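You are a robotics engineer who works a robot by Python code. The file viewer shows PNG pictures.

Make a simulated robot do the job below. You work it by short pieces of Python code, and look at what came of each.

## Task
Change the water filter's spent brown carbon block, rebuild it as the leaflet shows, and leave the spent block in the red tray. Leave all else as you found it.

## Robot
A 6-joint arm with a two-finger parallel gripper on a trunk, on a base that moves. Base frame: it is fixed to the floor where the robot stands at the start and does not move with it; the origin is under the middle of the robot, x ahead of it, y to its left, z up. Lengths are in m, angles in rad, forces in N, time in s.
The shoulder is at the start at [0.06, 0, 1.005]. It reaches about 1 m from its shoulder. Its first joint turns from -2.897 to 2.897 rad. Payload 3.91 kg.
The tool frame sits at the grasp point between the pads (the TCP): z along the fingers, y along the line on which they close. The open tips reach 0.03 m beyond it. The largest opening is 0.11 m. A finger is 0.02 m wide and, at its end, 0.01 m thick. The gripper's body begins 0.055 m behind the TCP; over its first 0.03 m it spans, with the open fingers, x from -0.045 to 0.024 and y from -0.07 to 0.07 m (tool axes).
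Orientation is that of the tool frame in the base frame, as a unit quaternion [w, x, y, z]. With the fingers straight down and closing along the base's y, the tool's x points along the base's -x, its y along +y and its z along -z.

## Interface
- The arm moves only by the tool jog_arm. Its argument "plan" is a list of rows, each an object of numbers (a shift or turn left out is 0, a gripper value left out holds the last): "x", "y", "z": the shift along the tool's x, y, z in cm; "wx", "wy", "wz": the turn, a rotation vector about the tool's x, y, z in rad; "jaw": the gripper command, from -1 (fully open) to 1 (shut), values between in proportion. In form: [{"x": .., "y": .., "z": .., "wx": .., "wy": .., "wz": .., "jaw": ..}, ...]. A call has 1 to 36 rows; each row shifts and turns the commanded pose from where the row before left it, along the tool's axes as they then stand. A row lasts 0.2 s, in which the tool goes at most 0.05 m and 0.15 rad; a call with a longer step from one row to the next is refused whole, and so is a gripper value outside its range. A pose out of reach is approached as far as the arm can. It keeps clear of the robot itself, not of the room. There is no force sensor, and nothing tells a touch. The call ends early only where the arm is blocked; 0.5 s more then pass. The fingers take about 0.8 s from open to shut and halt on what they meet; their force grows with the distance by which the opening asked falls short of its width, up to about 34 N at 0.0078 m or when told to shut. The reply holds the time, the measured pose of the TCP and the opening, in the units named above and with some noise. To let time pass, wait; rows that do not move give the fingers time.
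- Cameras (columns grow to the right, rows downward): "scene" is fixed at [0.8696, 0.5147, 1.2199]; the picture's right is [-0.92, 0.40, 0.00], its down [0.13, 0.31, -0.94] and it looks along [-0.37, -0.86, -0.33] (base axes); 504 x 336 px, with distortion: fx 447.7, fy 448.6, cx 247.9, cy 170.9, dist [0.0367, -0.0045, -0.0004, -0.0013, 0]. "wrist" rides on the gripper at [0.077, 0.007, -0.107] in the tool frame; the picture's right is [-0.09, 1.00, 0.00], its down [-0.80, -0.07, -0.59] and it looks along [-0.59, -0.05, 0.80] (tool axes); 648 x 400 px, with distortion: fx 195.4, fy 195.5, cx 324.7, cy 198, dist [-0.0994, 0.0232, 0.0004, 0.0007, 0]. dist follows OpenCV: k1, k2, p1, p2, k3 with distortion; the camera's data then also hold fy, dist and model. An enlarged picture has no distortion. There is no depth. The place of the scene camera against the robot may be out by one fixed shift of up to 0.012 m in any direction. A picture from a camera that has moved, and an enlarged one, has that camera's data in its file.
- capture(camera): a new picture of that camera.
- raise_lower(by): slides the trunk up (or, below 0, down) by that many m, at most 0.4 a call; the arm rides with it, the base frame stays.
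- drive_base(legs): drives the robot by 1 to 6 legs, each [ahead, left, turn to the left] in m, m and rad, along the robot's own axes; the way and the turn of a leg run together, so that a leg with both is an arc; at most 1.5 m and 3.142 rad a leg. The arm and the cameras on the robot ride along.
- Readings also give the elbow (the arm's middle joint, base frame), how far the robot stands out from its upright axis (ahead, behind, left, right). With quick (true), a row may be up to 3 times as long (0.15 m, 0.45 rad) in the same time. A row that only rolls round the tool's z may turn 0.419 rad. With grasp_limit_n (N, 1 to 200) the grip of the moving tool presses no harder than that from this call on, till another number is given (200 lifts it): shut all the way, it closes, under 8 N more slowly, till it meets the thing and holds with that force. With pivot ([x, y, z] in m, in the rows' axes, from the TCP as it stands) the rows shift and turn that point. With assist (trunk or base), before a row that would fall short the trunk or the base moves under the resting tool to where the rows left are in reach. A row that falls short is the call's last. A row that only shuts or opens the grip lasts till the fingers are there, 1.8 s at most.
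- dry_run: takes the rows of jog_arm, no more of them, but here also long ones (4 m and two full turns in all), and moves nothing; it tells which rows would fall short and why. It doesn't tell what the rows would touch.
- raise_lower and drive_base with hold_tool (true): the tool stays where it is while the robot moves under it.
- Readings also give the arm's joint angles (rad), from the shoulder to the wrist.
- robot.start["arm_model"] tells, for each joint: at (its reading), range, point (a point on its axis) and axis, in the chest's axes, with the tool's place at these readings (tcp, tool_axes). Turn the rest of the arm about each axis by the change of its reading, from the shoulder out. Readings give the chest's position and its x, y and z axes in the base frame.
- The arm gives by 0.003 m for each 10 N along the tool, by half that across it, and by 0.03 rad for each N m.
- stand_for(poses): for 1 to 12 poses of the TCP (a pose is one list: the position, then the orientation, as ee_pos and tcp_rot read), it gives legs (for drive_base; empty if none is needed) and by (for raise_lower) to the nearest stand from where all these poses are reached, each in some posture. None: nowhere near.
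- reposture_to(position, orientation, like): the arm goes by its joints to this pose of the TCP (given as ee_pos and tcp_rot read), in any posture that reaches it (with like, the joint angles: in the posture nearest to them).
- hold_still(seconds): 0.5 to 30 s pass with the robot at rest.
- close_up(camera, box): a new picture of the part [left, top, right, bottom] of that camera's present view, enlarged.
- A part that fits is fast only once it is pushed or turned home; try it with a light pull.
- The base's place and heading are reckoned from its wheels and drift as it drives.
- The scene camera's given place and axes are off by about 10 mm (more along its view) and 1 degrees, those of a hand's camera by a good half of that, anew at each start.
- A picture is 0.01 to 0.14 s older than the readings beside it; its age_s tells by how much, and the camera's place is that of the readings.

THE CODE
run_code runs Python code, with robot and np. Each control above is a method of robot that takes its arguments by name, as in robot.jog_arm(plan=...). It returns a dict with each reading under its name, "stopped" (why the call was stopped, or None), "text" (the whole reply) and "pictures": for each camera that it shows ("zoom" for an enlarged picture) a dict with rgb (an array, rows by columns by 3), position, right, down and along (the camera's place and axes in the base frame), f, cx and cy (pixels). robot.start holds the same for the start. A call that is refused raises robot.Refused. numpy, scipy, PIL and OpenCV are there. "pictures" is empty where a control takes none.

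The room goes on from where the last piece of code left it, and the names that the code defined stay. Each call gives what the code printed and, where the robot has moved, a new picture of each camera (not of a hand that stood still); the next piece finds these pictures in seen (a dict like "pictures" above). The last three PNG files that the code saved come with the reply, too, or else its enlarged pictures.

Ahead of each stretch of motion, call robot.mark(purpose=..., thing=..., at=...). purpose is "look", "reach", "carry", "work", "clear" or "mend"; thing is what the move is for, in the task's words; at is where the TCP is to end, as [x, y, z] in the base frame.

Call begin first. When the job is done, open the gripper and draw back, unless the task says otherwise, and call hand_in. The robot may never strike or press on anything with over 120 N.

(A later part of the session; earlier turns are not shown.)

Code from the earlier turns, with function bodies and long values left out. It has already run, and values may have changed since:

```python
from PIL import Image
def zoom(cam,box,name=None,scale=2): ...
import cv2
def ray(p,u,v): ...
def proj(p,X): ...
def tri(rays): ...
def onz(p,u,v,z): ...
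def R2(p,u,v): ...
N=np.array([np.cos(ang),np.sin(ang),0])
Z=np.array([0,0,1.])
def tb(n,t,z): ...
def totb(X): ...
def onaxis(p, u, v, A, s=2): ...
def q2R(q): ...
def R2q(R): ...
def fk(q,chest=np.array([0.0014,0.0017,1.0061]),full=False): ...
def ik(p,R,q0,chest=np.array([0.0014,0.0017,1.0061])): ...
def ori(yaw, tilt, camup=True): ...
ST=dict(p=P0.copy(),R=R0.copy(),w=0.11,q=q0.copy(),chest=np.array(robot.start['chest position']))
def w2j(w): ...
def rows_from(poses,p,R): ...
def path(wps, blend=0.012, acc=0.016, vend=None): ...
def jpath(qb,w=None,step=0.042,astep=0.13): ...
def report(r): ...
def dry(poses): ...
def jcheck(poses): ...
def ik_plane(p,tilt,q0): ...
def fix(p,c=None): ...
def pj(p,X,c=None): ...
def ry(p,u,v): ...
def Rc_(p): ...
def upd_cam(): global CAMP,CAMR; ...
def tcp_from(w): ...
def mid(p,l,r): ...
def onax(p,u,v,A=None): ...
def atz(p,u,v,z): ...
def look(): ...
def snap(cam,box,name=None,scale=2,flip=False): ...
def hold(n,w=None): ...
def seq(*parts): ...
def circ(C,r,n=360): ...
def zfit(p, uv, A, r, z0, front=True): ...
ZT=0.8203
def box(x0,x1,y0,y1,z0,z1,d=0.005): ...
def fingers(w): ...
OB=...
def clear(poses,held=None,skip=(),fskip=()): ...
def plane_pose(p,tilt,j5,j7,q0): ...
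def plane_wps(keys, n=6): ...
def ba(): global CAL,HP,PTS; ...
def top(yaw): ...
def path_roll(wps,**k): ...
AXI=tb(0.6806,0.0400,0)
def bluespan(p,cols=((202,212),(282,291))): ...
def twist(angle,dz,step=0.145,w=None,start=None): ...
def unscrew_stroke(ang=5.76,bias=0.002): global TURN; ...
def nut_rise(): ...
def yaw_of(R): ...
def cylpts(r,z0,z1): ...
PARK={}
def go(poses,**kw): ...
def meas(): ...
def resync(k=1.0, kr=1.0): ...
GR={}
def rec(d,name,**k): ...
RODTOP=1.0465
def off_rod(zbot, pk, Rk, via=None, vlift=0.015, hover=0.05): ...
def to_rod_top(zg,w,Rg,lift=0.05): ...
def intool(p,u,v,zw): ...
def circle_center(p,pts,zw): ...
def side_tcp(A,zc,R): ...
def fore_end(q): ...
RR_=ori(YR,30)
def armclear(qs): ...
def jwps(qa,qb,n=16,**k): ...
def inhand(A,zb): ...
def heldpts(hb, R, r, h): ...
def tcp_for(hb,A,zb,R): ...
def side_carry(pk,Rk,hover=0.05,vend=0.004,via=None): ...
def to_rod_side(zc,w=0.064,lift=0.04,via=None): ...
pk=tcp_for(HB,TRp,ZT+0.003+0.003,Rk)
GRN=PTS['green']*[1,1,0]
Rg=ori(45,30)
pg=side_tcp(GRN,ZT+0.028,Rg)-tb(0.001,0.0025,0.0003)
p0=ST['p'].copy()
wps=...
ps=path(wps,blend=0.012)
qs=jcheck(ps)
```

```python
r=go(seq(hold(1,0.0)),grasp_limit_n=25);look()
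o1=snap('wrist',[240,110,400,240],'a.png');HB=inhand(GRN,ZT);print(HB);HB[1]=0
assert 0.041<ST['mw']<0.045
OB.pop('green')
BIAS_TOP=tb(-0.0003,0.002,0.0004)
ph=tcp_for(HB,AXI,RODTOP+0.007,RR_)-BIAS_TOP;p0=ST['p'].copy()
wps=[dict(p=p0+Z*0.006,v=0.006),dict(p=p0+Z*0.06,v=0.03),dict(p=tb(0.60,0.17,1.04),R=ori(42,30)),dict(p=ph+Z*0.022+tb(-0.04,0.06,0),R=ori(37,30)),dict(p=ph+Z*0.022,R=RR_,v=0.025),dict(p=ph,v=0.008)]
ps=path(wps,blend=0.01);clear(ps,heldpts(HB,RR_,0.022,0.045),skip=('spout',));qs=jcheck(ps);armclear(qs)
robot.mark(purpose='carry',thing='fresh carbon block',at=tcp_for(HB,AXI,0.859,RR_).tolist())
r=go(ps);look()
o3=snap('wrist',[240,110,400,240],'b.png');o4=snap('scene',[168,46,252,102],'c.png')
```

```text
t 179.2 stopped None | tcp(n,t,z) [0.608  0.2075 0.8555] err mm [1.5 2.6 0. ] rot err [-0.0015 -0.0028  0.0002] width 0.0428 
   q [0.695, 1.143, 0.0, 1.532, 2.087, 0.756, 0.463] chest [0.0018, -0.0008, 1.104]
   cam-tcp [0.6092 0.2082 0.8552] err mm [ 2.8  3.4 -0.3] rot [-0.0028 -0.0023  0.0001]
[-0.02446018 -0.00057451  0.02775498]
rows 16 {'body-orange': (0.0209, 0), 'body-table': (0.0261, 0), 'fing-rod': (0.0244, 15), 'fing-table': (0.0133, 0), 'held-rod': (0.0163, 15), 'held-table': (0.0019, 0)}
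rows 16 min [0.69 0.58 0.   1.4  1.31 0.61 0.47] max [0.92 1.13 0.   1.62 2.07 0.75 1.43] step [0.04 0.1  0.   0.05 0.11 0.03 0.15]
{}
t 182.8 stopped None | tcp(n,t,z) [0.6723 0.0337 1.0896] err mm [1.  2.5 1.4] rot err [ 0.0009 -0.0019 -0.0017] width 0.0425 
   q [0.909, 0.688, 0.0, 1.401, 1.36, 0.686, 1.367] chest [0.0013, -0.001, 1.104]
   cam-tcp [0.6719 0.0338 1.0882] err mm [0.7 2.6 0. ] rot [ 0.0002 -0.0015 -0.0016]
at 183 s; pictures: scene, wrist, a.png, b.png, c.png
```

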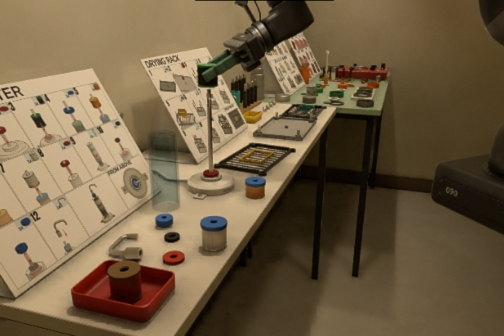

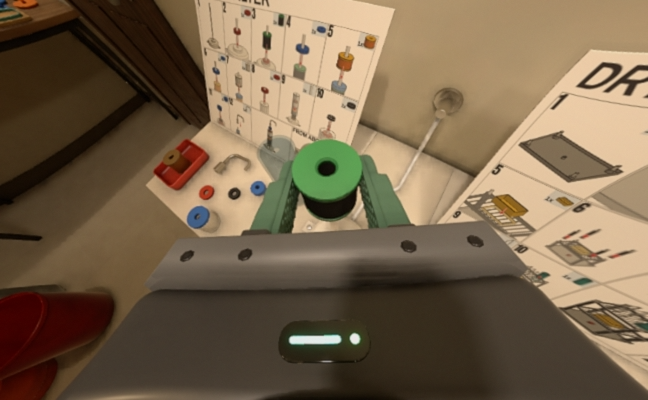

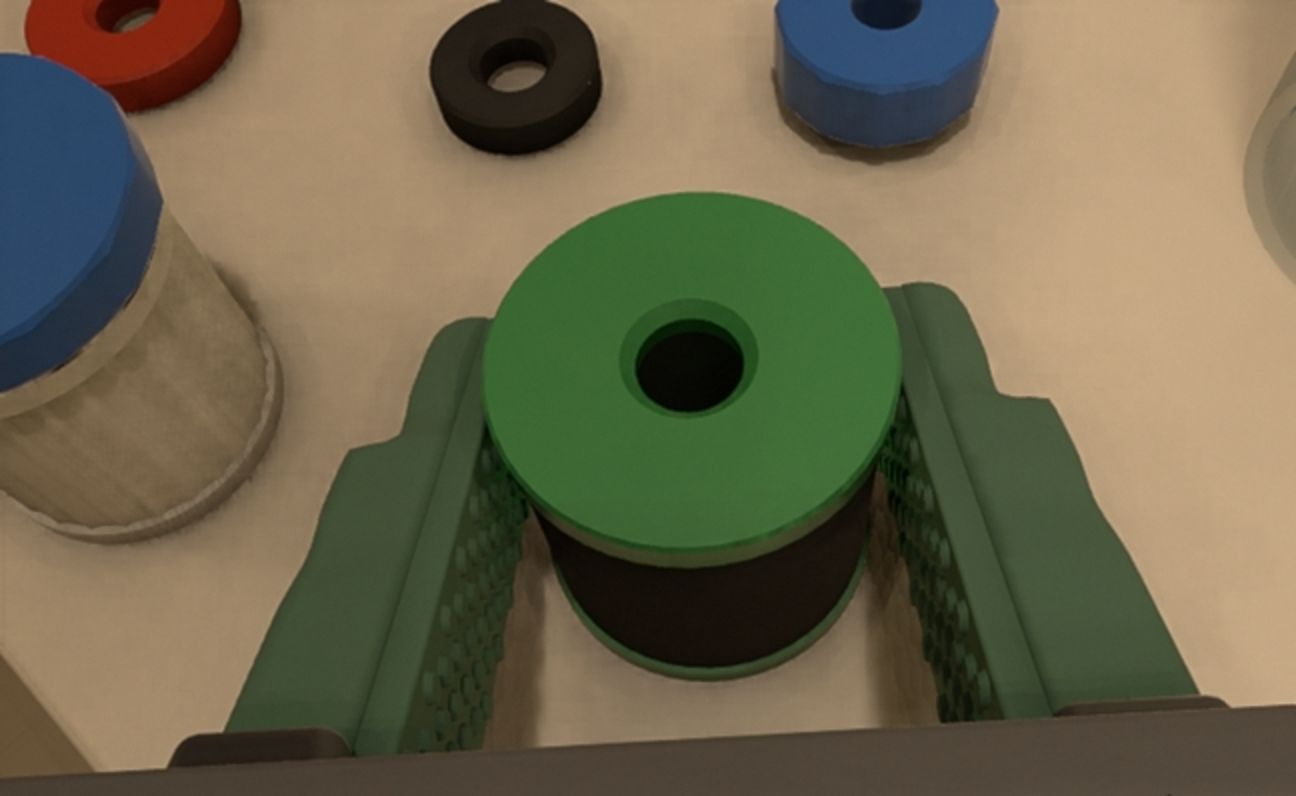

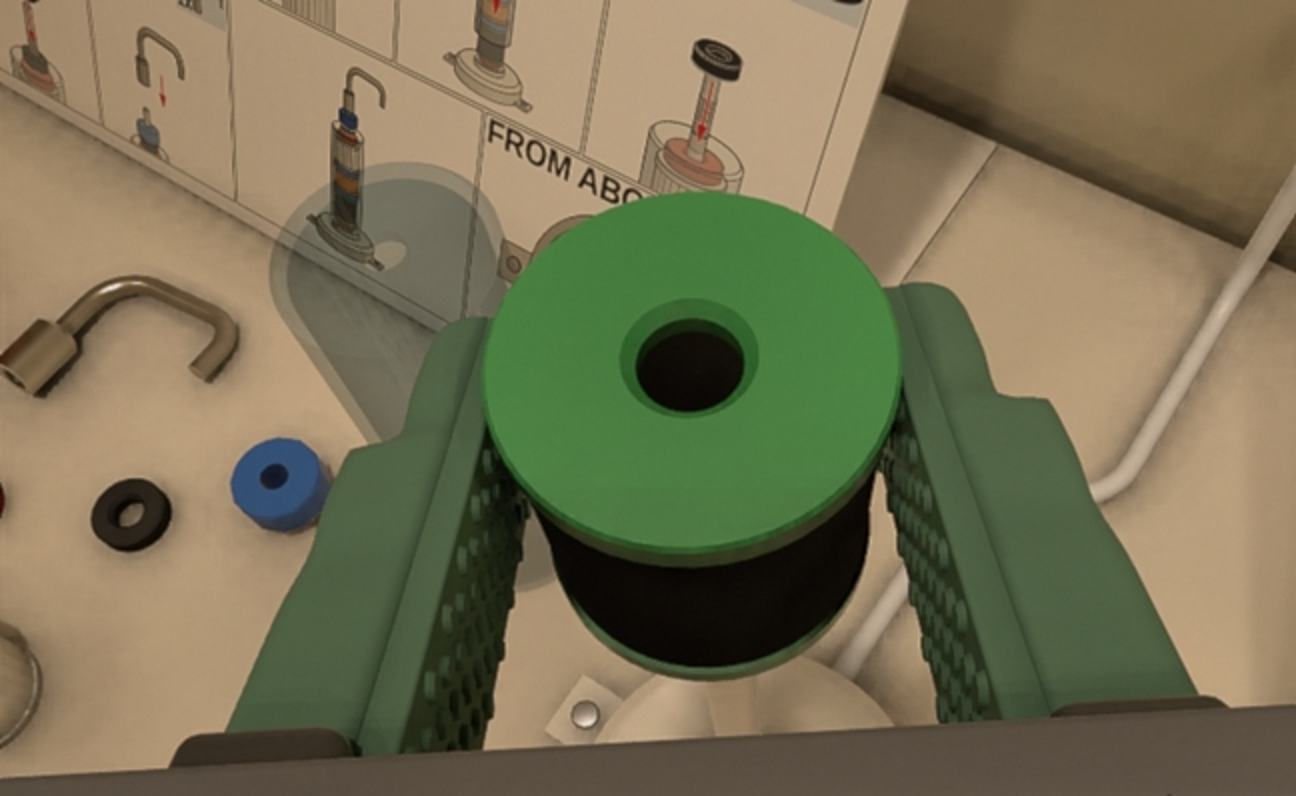

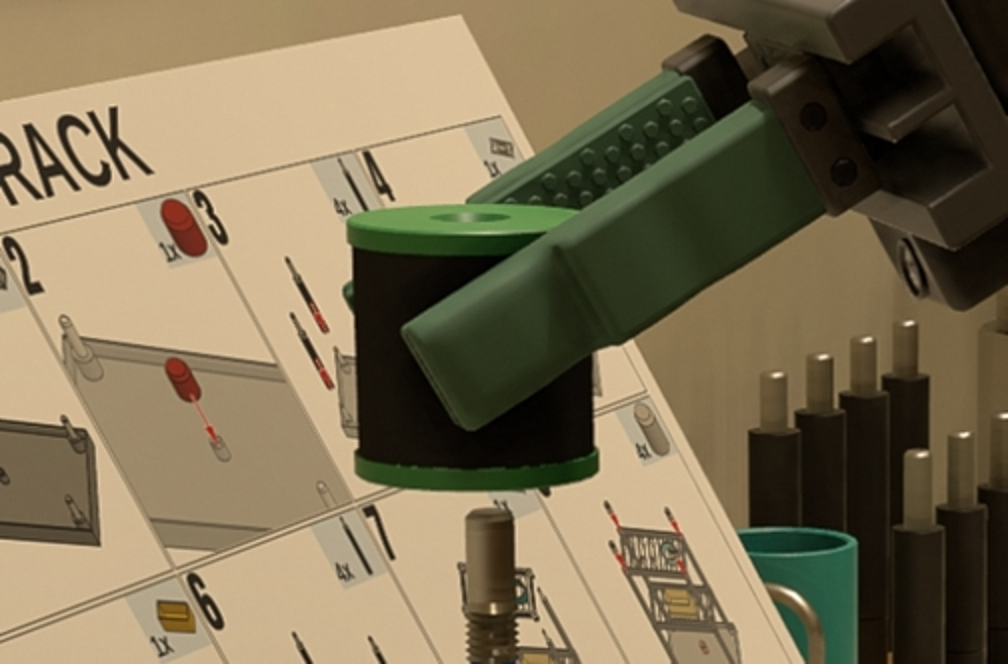

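```python
SCP=fix(o4)['position'];vdir=(AXI-SCP)*[1,1,0];vdir/=np.linalg.norm(vdir);UDIR=np.cross(vdir,Z)   # to the right in the scene picture
print(totb(UDIR))
def scene_off(p,u,v):
    X=onax(p,u,v);return (X-AXI)@UDIR,X[2]
print('rod',scene_off(o4,490,513),scene_off(o4,491.5,600))
print('block top',scene_off(o4,470,217),'bottom',scene_off(o4,477,474))
X,e=tri([ry(o3,689,358),ry(o4,470,217)]);print('top hole',totb(X-AXI*[1,1,0]),e,o3['tR'].T@(X-o3['tp']))
def rod_in_wrist(p,u,v):
    o,d=ry(p,u,v);X=onax(p,u,v);return (X-AXI)@p['tR'][:,1],X[2]
print('rod seen',rod_in_wrist(o3,734,712),'was',rod_in_wrist(GR['blue6_up']['img'],743,690))
mp,mR=meas();print('pred bottom',totb(mp+mR@HB-AXI))
```

```text
[-0.92901038 -0.37005368  0.        ]
rod (np.float64(-0.00012162557371874317), np.float64(1.045932374525158)) (np.float64(-0.00019997173098728783), np.float64(1.030150371756537))
block top (np.float64(-0.002495341178551899), np.float64(1.0983576151288992)) bottom (np.float64(-0.002301879364189766), np.float64(1.0529661342824892))
top hole [0.00195969 0.00042362 1.09800493] [np.float64(0.00060563099364938), np.float64(0.0006056309936495683)] [0.01477624 0.0006478  0.00594138]
rod seen (np.float64(0.0010206082303764576), np.float64(0.9604820541512177)) was (np.float64(-0.0032875055217536425), np.float64(0.9667267449861796))
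pred bottom [0.00123185 0.00052667 1.05384035]
at 183 s; pictures: none, as the robot has not moved
```

```python
for p in (GR['blue6_up']['img'],o3):
    print([pj(p,AXI+Z*z).round(0)[0].tolist() for z in (1.0,0.96,0.9395)],pj(p,PTS['screwL']).round(0),pj(p,PTS['green']).round(0),p['f'],p['cx'],p['cy'])
a=Image.fromarray(o3['rgb']).crop((260,300,460,398)).resize((1200,588),Image.BICUBIC);a.save('a.png')
```

```text
[[737.0, 639.0], [744.0, 699.0], [747.0, 723.0]] [[593. 705.]] [[165. 663.]] 578.0 339.1 270.6
[[724.0, 656.0], [732.0, 713.0], [736.0, 736.0]] [[584. 715.]] [[158. 674.]] 578.0 339.1 270.6
at 183 s; pictures: a.png
```

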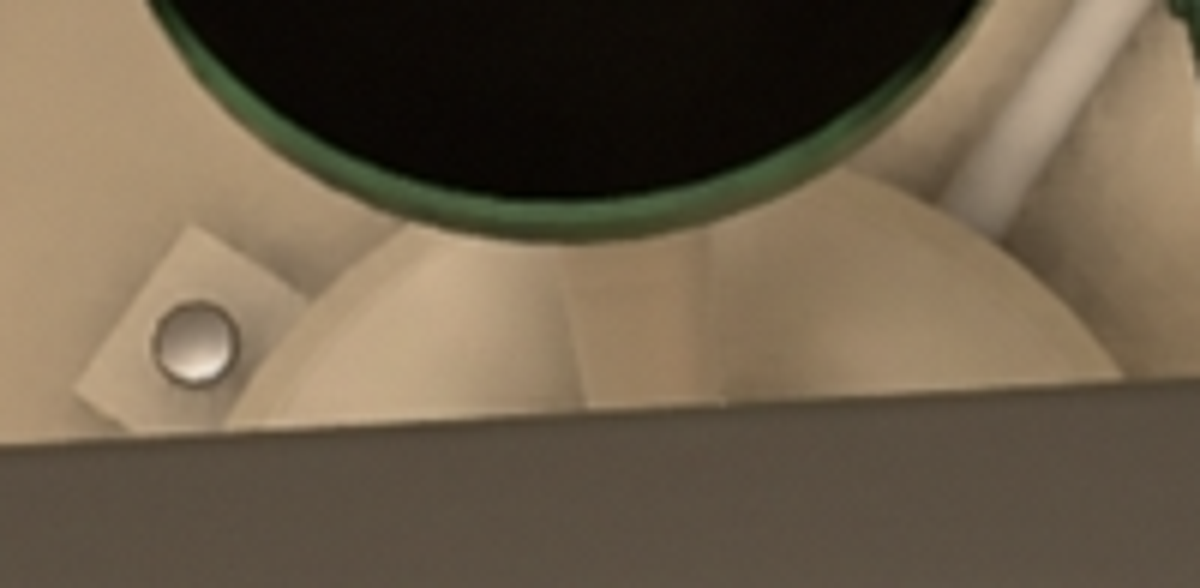

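```python
HD=(RR_[:,2]*[1,1,0]);HD/=np.linalg.norm(HD)
p0=ST['p'].copy()-HD*0.0021
r=go(path([dict(p=p0-Z*0.002,v=0.003),dict(p=p0-Z*0.03,v=0.005)],blend=0));look()
o3=snap('wrist',[240,110,400,240],'a.png');o4=snap('scene',[168,46,252,102+10],'b.png')
```

```text
t 184.6 stopped None | tcp(n,t,z) [0.6714 0.0312 1.0566] err mm [ 1.9  1.2 -1.6] rot err [ 0.0001 -0.0025 -0.    ] width 0.0425 
   q [0.927, 0.745, 0.0, 1.415, 1.438, 0.689, 1.253] chest [0.0014, -0.0012, 1.104]
   cam-tcp [0.6707 0.0312 1.0579] err mm [ 1.2  1.2 -0.3] rot [-0.0009 -0.0017 -0.0015]
at 185 s; pictures: scene, wrist, a.png, b.png
```

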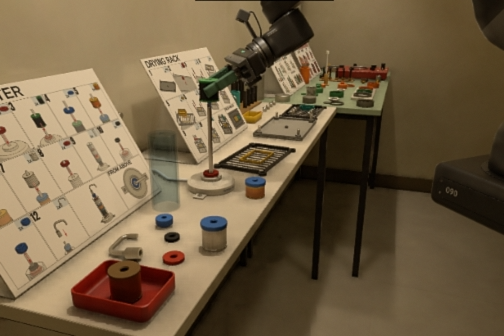

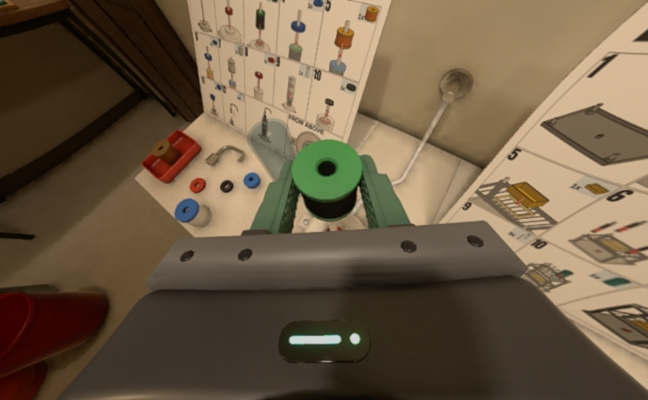

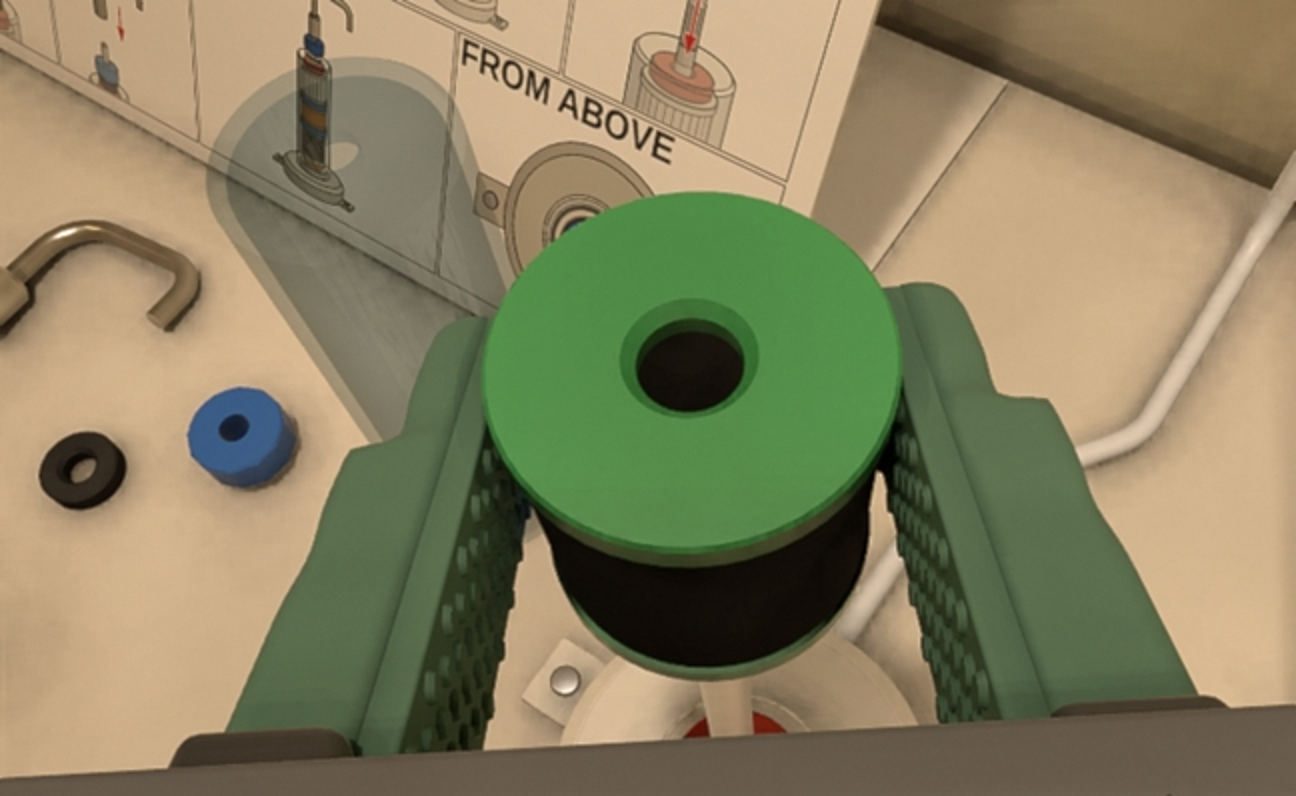

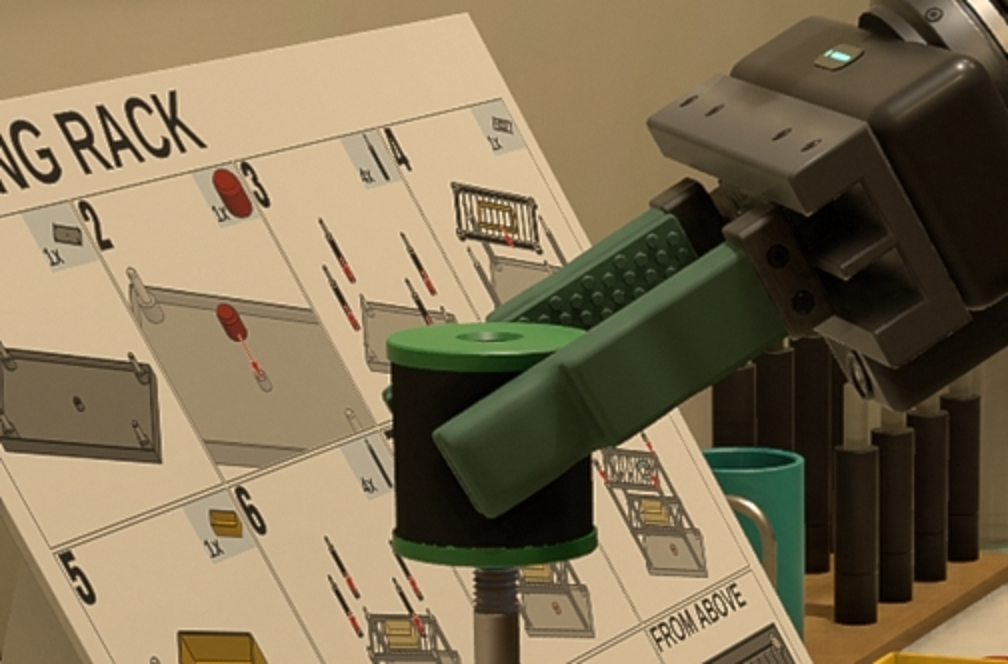

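```python
p0=ST['p'].copy()-RR_[:,1]*0.0004;zs=tcp_for(HB,AXI,0.859,RR_)[2];print(zs)
pe=p0*[1,1,0]+Z*(zs-0.001)
r=go(path([dict(p=pe+Z*0.008,v=0.016),dict(p=pe,v=0.004)],blend=0));look()
o5=snap('wrist',[240,110,400,240],'a.png');o6=snap('scene',[168,135,252,191],'b.png')
```

```text
0.8940606244885092
t 187.3 stopped None | tcp(n,t,z) [0.6723 0.0327 0.893 ] err mm [ 3.1  2.4 -0.1] rot err [-0.0002 -0.0049 -0.001 ] width 0.0425 
   q [0.97, 1.087, 0.0, 1.388, 1.78, 0.738, 0.766] chest [0.0, -0.0016, 1.1048]
   cam-tcp [0.6704 0.0314 0.8935] err mm [1.1 1.1 0.4] rot [ 0.0025 -0.0039  0.0011]
at 187 s; pictures: scene, wrist, a.png, b.png
```

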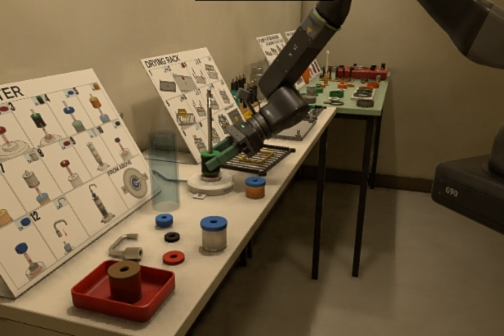

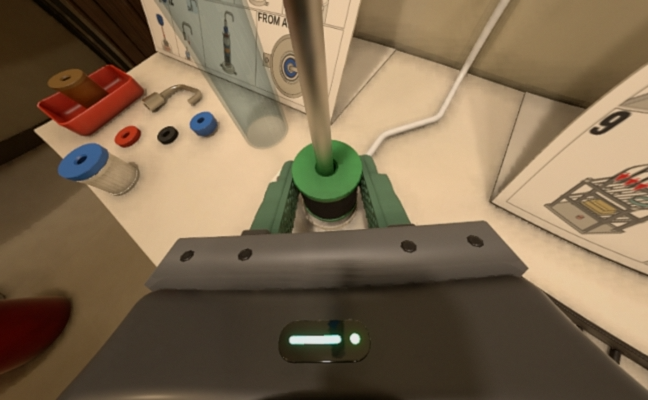

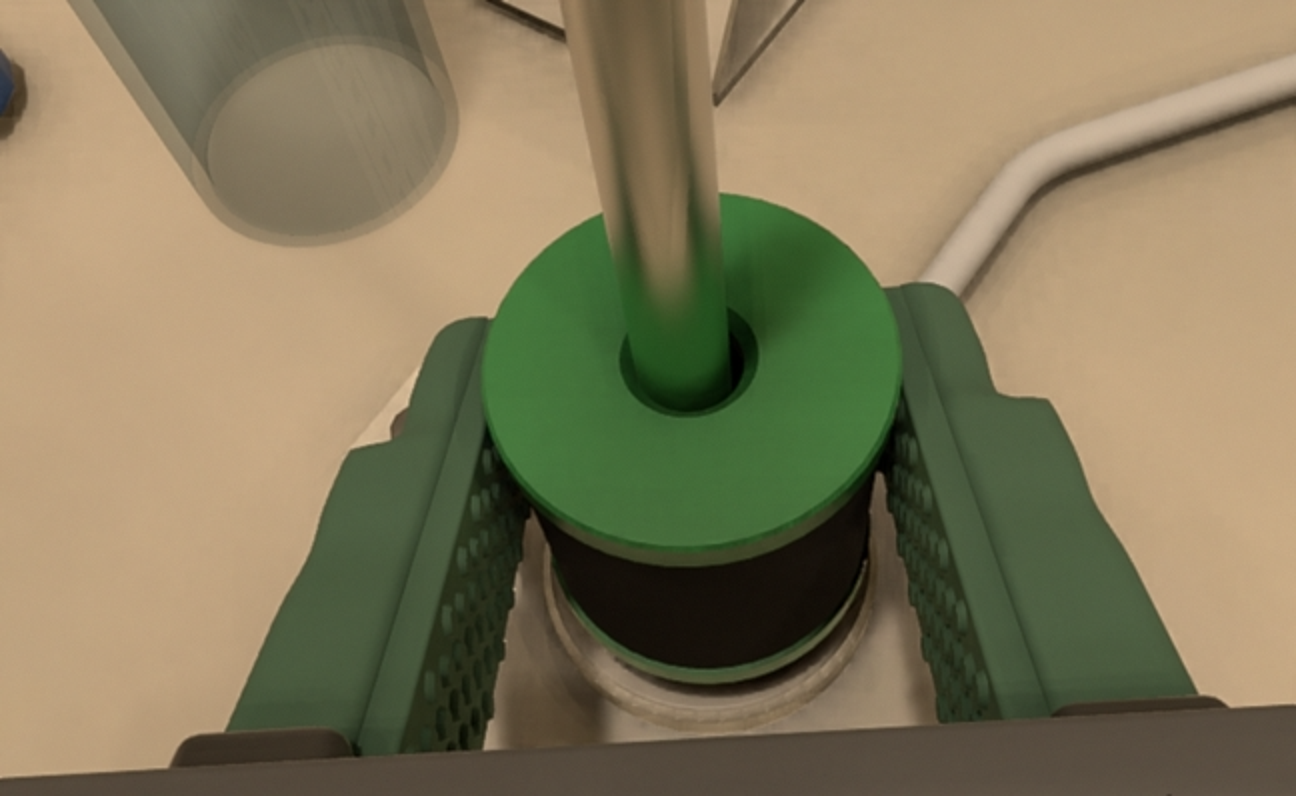

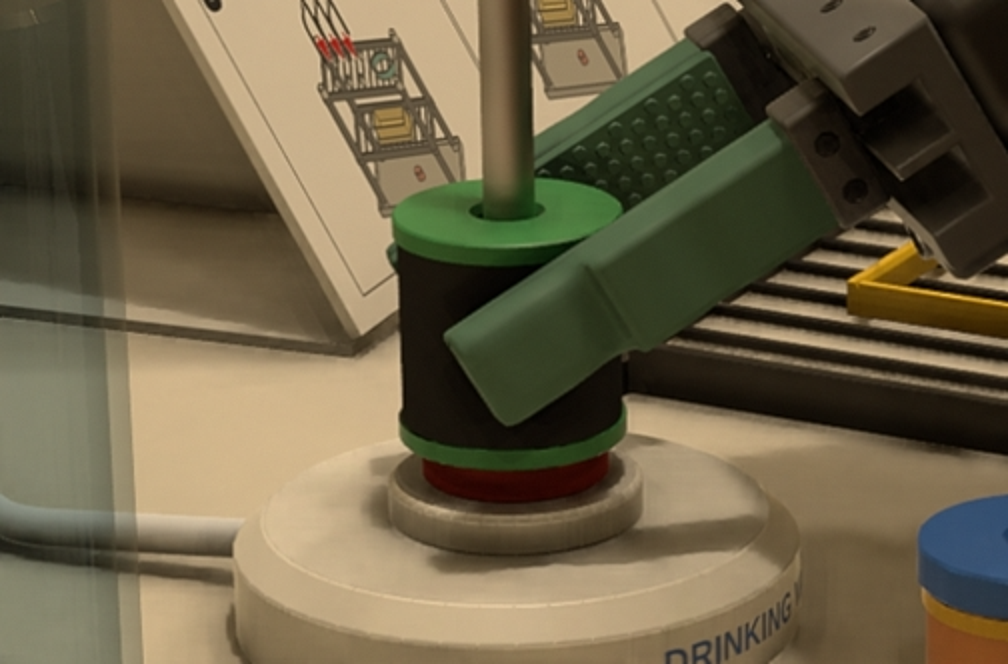

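```python
OB['stack']=(0.6806,0.04,0.0225,0.9035)
r=go(seq([(ST['p']-RR_[:,1]*0.0005-Z*0.0004,None,None)],hold(1,0.064)));look()
o6=snap('scene',[168,135,252,191],'c.png')
def rod_to_park(name,dz=0.0,via=None,w=0.064):
    pk,Rk=PARK[name]['cmd'];pk=pk+Z*dz;p0=ST['p'].copy()
    wps=[dict(p=p0-RR_[:,2]*0.065,v=0.025)]+(via or [])
    return wps+[dict(p=pk+Z*0.055-Rk[:,2]*0.01,R=Rk,w=w),dict(p=pk+Z*0.008,v=0.02),dict(p=pk,v=0.005)],pk
wps,pk=rod_to_park('blue4',0.0008)
ps=path(wps,blend=0.01);clear(ps,skip=('spout',));qs=jcheck(ps);armclear(qs)
robot.mark(purpose='reach',thing='lower blue spacer',at=pk.tolist())
r=go(ps);look()
p1=snap('wrist',[240,110,400,240],'a.png');p2=snap('scene',[205,155,295,215],'b.png')
```

```text
t 188.4 stopped None | tcp(n,t,z) [0.6722 0.0333 0.8905] err mm [ 3.2  2.5 -2.2] rot err [ 0.0019 -0.0033 -0.0017] width 0.0644 
   q [0.97, 1.093, 0.0, 1.386, 1.784, 0.74, 0.763] chest [0.0003, -0.002, 1.1046]
   cam-tcp [0.6708 0.0327 0.8906] err mm [ 1.8  1.9 -2. ] rot [ 0.0028 -0.0042 -0.0017]
rows 11 {'fing-rod': (0.0258, 0), 'fing-stack': (0.0086, 1), 'fing-base': (0.022, 10), 'fing-orange': (0.0073, 9), 'fing-table': (0.0252, 10)}
rows 11 min [0.98 0.94 0.   1.41 1.73 0.74 0.4 ] max [1.05 1.09 0.   1.72 1.93 0.87 0.76] step [0.03 0.05 0.   0.09 0.05 0.02 0.09]
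{}
t 191.0 stopped None | tcp(n,t,z) [0.5633 0.0516 0.8676] err mm [ 2.5  3.1 -1.5] rot err [ 0.001  -0.0027 -0.0012] width 0.0644 
   q [1.031, 1.096, 0.0, 1.674, 1.939, 0.876, 0.396] chest [0.0001, -0.0018, 1.1047]
   cam-tcp [0.5632 0.0527 0.8672] err mm [ 2.5  4.2 -1.9] rot [ 0.0021 -0.0034 -0.002 ]
at 191 s; pictures: scene, wrist, c.png, a.png, b.png
```

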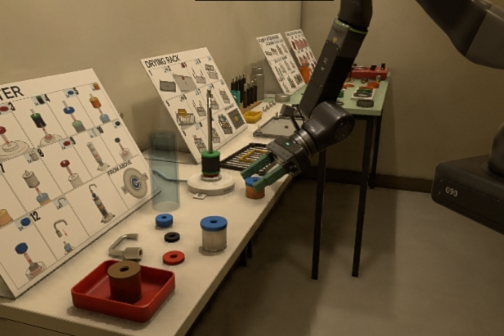

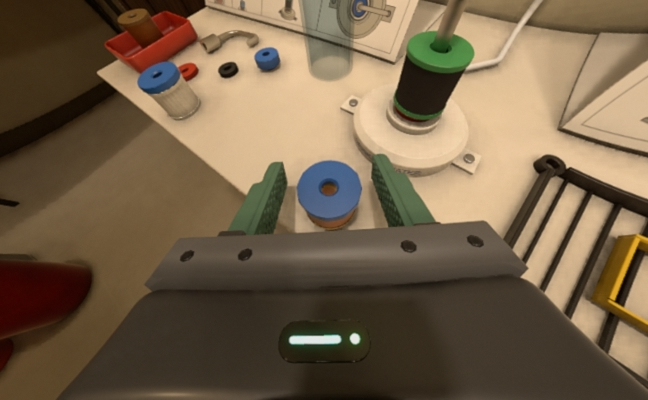

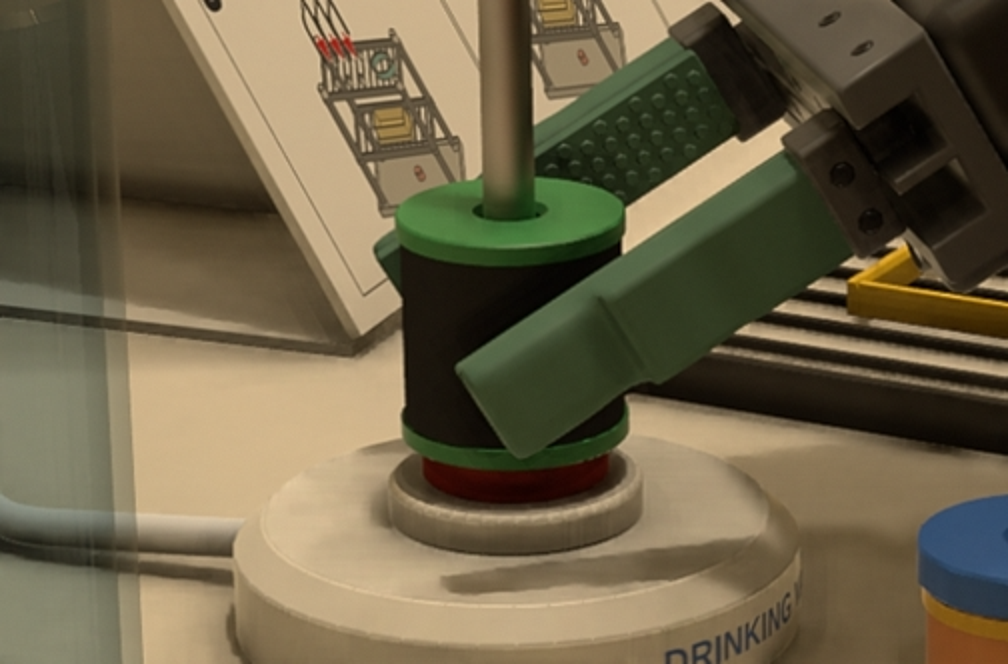

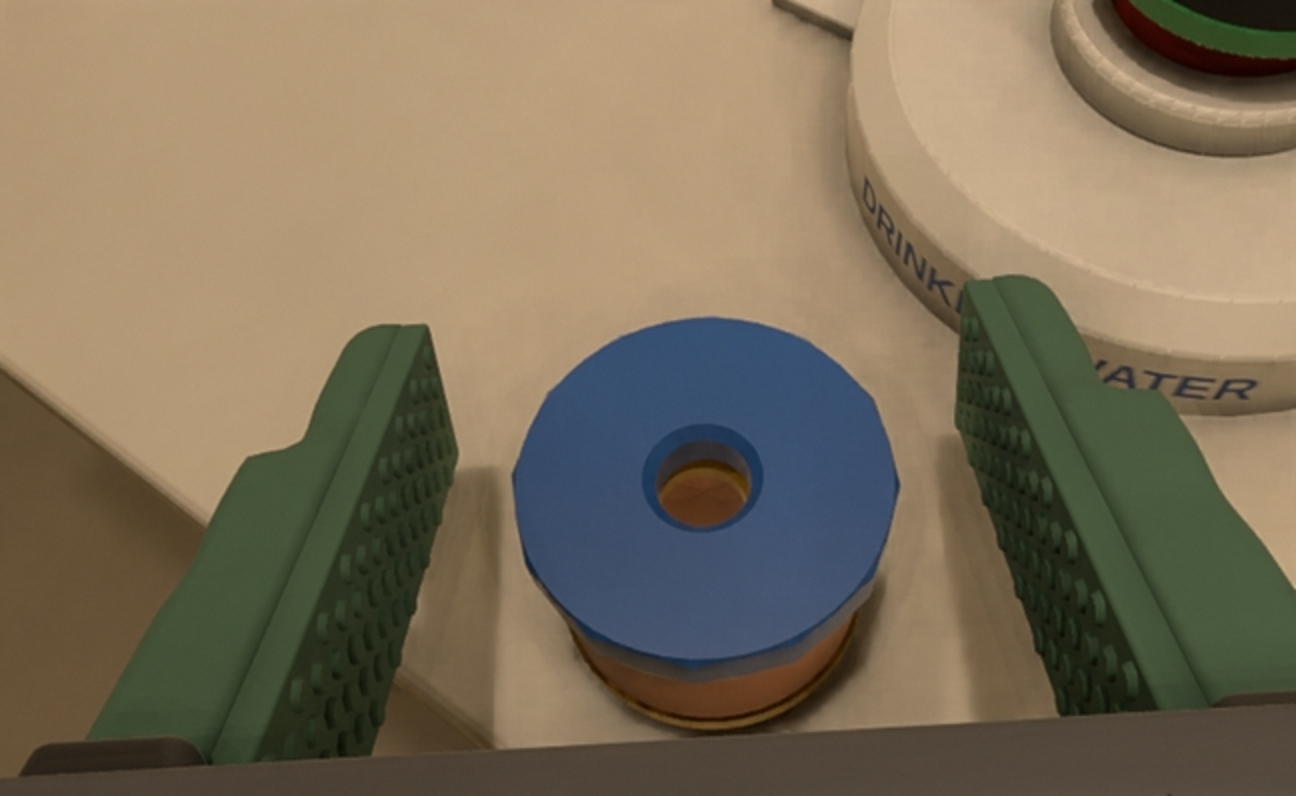

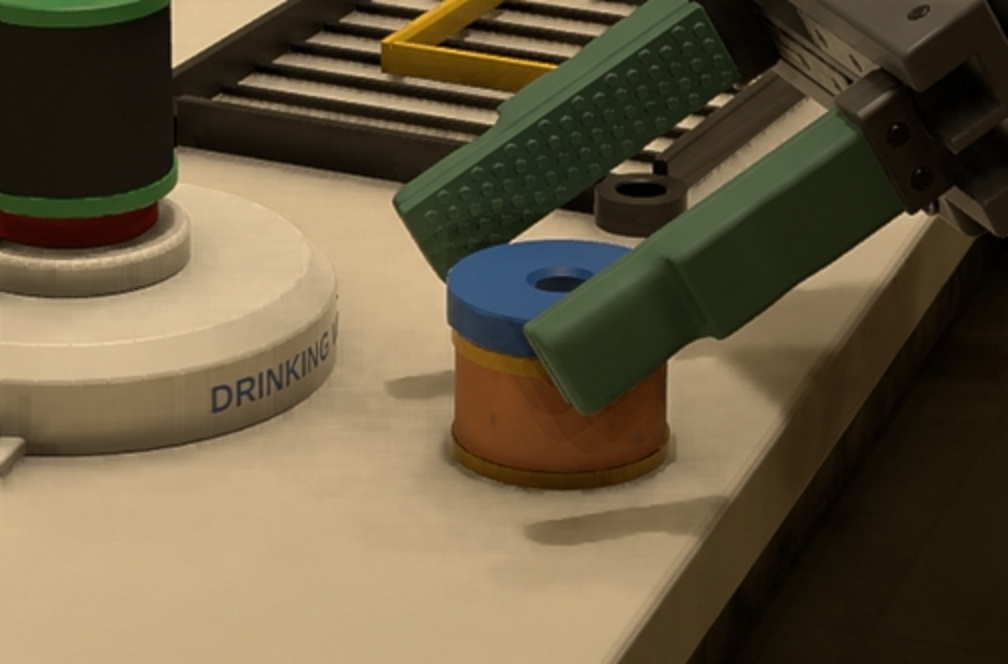

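```python
hd=ST['R'][:,2]*[1,1,0];hd/=np.linalg.norm(hd)
r=go(seq([(ST['p']-hd*0.0015,None,0.058)],hold(1,0.0)),grasp_limit_n=30);look()
p1=snap('wrist',[240,110,400,240],'a.png');p2=snap('scene',[205,155,295,215],'b.png')
def hole_px(p,guess,rad=75):
    # centre of the part's top face hole, from the chamfer's outer edge
    g=cv2.GaussianBlur(p['rgb'].astype(np.float32),(0,0),1.0);c=(np.array(guess,float)-.5)/2
    for it in range(3):
        pts=[]
        for a in np.linspace(0,2*np.pi,48,endpoint=False):
            rr=np.arange(0.72*rad/2,1.12*rad/2,0.25);xs=c[0]+rr*np.cos(a);ys=c[1]+rr*np.sin(a)*0.9
            v=cv2.remap(g,xs.astype(np.float32)[None],ys.astype(np.float32)[None],cv2.INTER_LINEAR)[0].sum(1);k=np.argmax(np.gradient(v));pts.append((xs[k],ys[k]))
        (cx,cy),ax,_=cv2.fitEllipse(np.array(pts,np.float32));c=np.array([cx,cy])
    return c*2+.5,np.array(ax)*2
print(hole_px(p1,(702,470),62))
```

```text
t 192.0 stopped None | tcp(n,t,z) [0.5627 0.0494 0.8667] err mm [ 3.1  1.8 -2.4] rot err [ 0.0014 -0.0001 -0.0047] width 0.0452 
   q [1.038, 1.094, 0.0, 1.674, 1.929, 0.876, 0.405] chest [0.0, -0.0018, 1.1047]
   cam-tcp [0.5621 0.0481 0.8672] err mm [ 2.5  0.6 -2. ] rot [ 0.0023 -0.0003 -0.0033]
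(array([701.35247803, 455.64718628]), array([107.70890808, 120.66375732]))
at 192 s; pictures: scene, wrist, a.png, b.png
```

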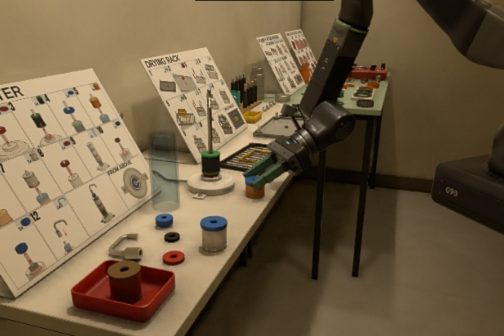

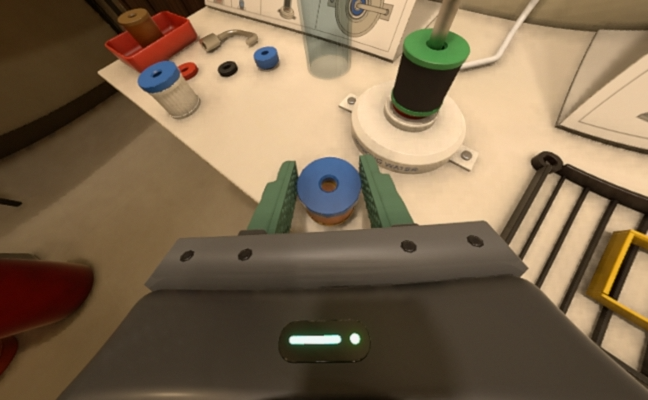

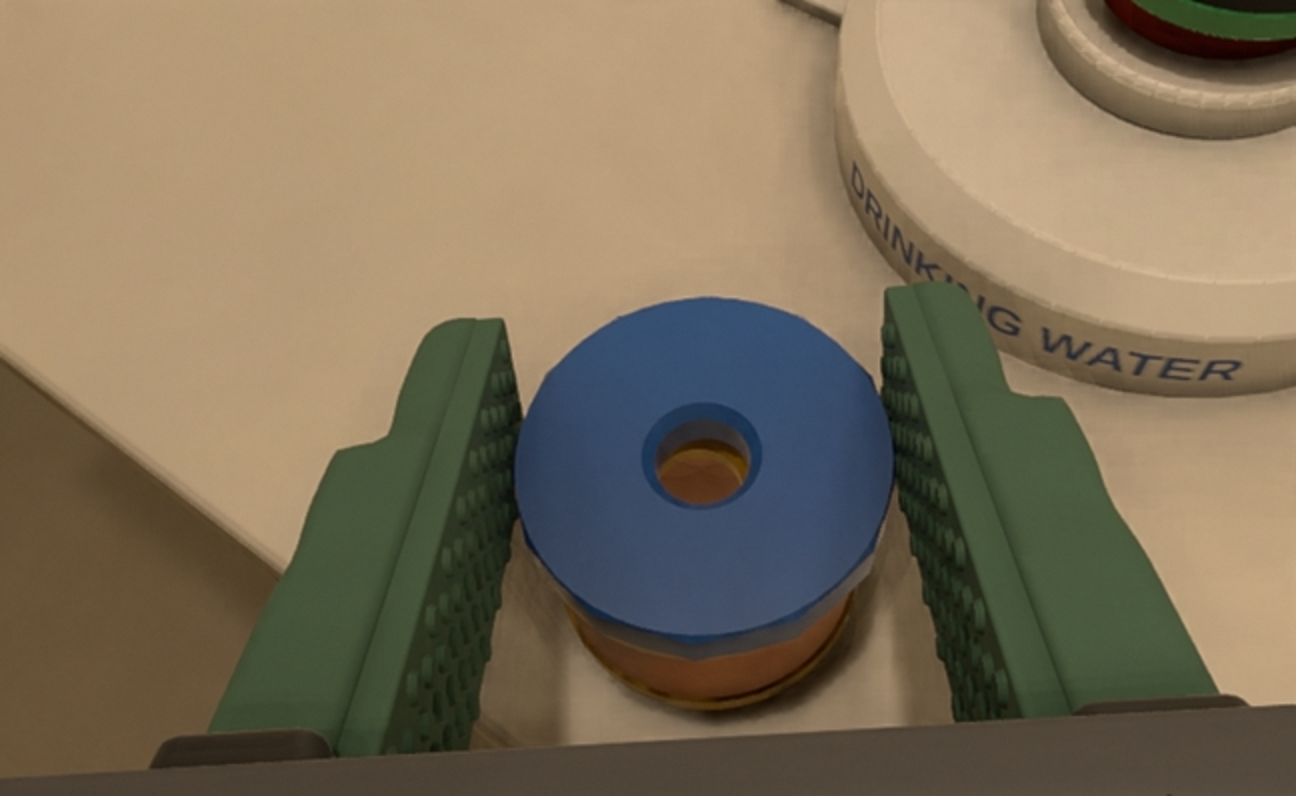

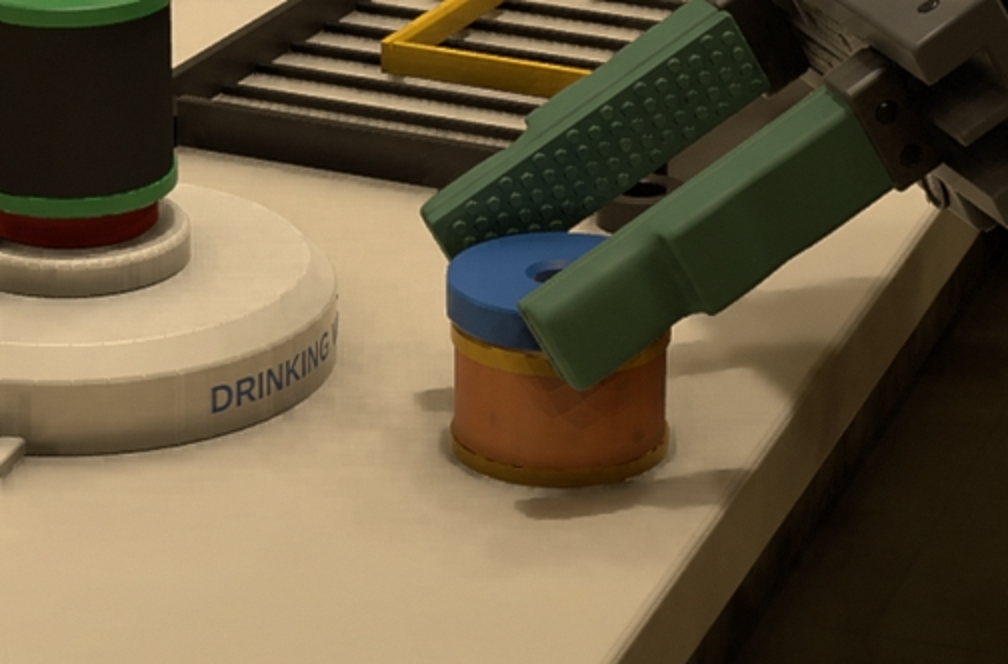

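```python
def hb_from(p,px,ztop,h):
    X=atz(p,*px,ztop);return p['tR'].T@(X-Z*h-p['tp'])
HB=hb_from(p1,(701.4,455.6),0.8565,0.008);print(HB);HB[1]=0
BIAS_TOP=tb(0.002,0.0025,-0.0005)
def park_to_hover(HB,via,gap=0.007):
    ph=tcp_for(HB,AXI,RODTOP+gap,RR_)-BIAS_TOP;p0=ST['p'].copy();d=(p0-ph)*[1,1,0];d/=np.linalg.norm(d)
    return [dict(p=p0+Z*0.006,v=0.005),dict(p=p0+Z*0.05,v=0.03)]+via+[dict(p=ph+Z*0.022+d*0.065,R=RR_),dict(p=ph+Z*0.022,v=0.025),dict(p=ph,v=0.008)]
ps=path(park_to_hover(HB,[dict(p=ST['p']*[1,1,0]+N*0.01+Z*1.01)]),blend=0.01);clear(ps,heldpts(HB,RR_,0.0233,0.008),skip=('spout',));qs=jcheck(ps);armclear(qs)
robot.mark(purpose='carry',thing='lower blue spacer',at=tcp_for(HB,AXI,0.9035,RR_).tolist())
r=go(ps);look()
p3=snap('wrist',[240,110,400,240],'a.png');p4=snap('scene',[168,56,252,112],'b.png');print(hole_px(p3,(702,456),62))
mp,mR=meas();print('pred bottom',totb(mp+mR@HB-AXI))
```

```text
[-0.01069126  0.00048372  0.0188333 ]
rows 14 {'fing-rod': (0.0174, 13), 'fing-base': (0.0285, 0), 'fing-orange': (-0.0021, 0), 'fing-table': (0.0267, 0), 'held-rod': (0.0169, 13), 'held-orange': (-0.0036, 0)}
rows 14 min [0.91 0.58 0.   1.41 1.36 0.69 0.41] max [1.04 1.08 0.   1.72 1.92 0.87 1.36] step [0.02 0.1  0.   0.07 0.09 0.04 0.17]
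{}
t 195.3 stopped None | tcp(n,t,z) [0.6705 0.0324 1.0725] err mm [ 0.9  1.2 -0.2] rot err [-0.0027 -0.0034  0.0008] width 0.0454 
   q [0.92, 0.716, 0.0, 1.412, 1.401, 0.691, 1.3] chest [0.0002, -0.0018, 1.1047]
   cam-tcp [0.67   0.0316 1.0712] err mm [ 0.4  0.4 -1.4] rot [-0.0025 -0.0037  0.0018]
(array([701.01599121, 456.10269165]), array([106.92978668, 120.90913391]))
pred bottom [-0.00133186 -0.00173536  1.05321008]
at 195 s; pictures: scene, wrist, a.png, b.png
```

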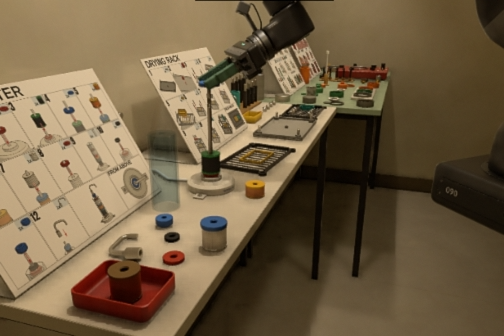

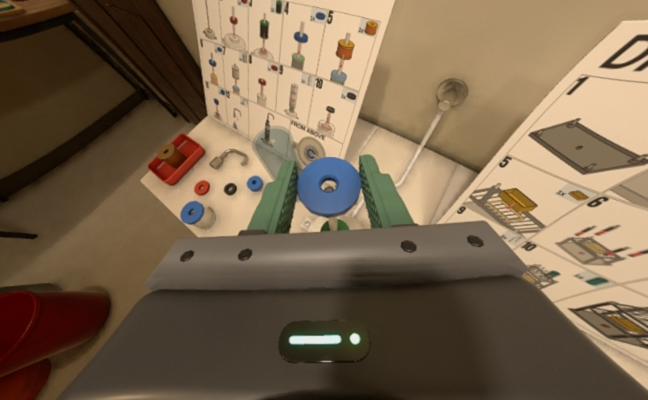

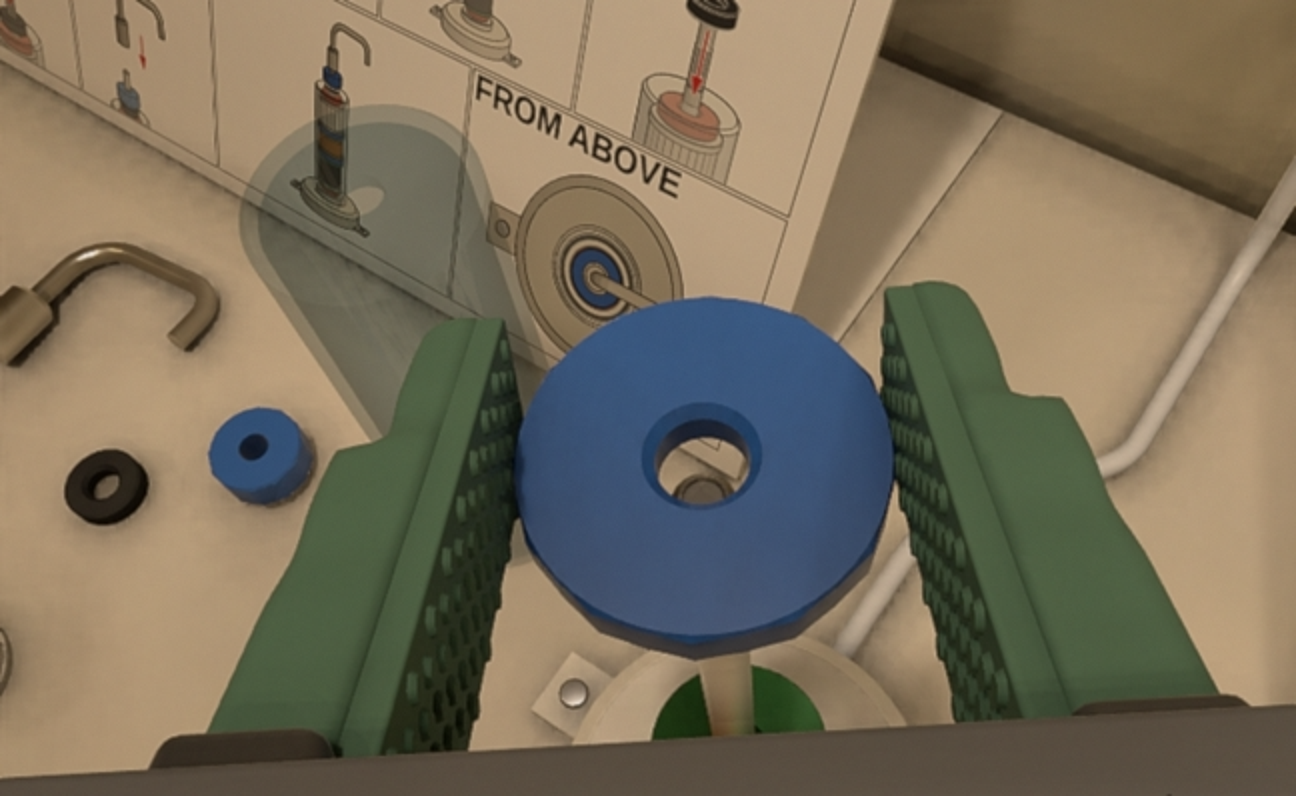

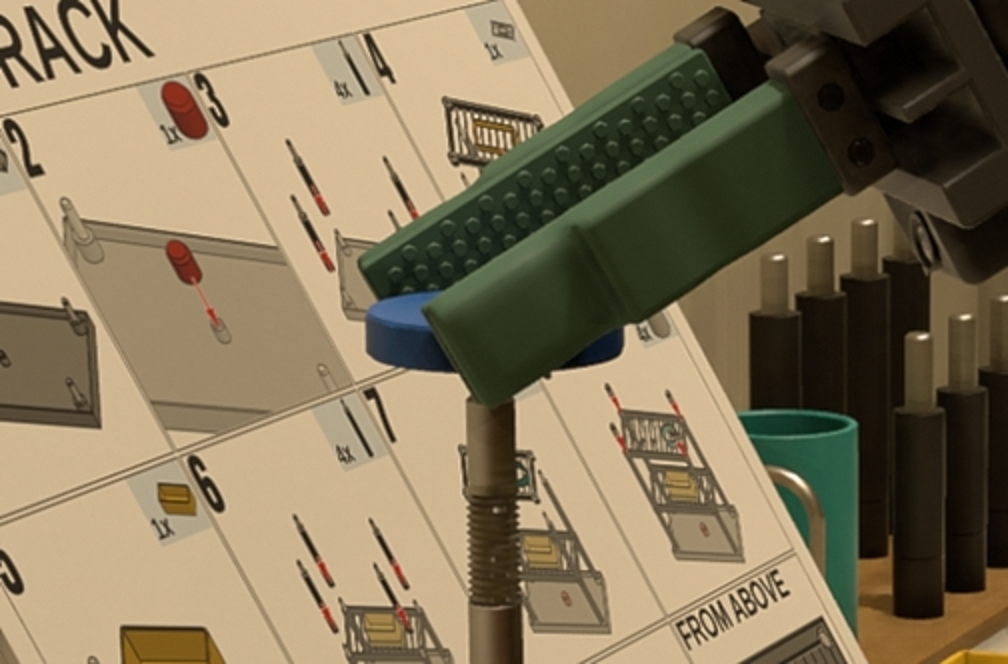

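```python
def thread_down(fwd,right,zseat_cmd,gap=0.007,v=0.016):
    p0=ST['p'].copy()+HD*fwd+RR_[:,1]*right;pe=p0*[1,1,0]+Z*zseat_cmd
    return path([dict(p=p0-Z*0.002,v=0.003),dict(p=p0-Z*(gap+0.012),v=0.005),dict(p=pe+Z*0.008,v=v),dict(p=pe,v=0.004)],blend=0)
zs=tcp_for(HB,AXI,0.9035,RR_)[2];print(zs)
r=go(thread_down(0.0009,-0.0006,zs+0.001));look()
p5=snap('wrist',[240,110,400,240],'a.png');p6=snap('scene',[168,125,252,181],'b.png')
```

```text
0.9221755555940935
t 198.6 stopped None | tcp(n,t,z) [0.6731 0.0329 0.9217] err mm [ 3.1  0.7 -1.5] rot err [-0.0029 -0.0048  0.0024] width 0.0454 
   q [0.96, 1.023, 0.0, 1.401, 1.728, 0.721, 0.841] chest [0.0003, -0.002, 1.1046]
   cam-tcp [0.6719 0.0341 0.9225] err mm [ 1.9  1.9 -0.7] rot [-0.0019 -0.0014  0.0034]
at 199 s; pictures: scene, wrist, a.png, b.png
```

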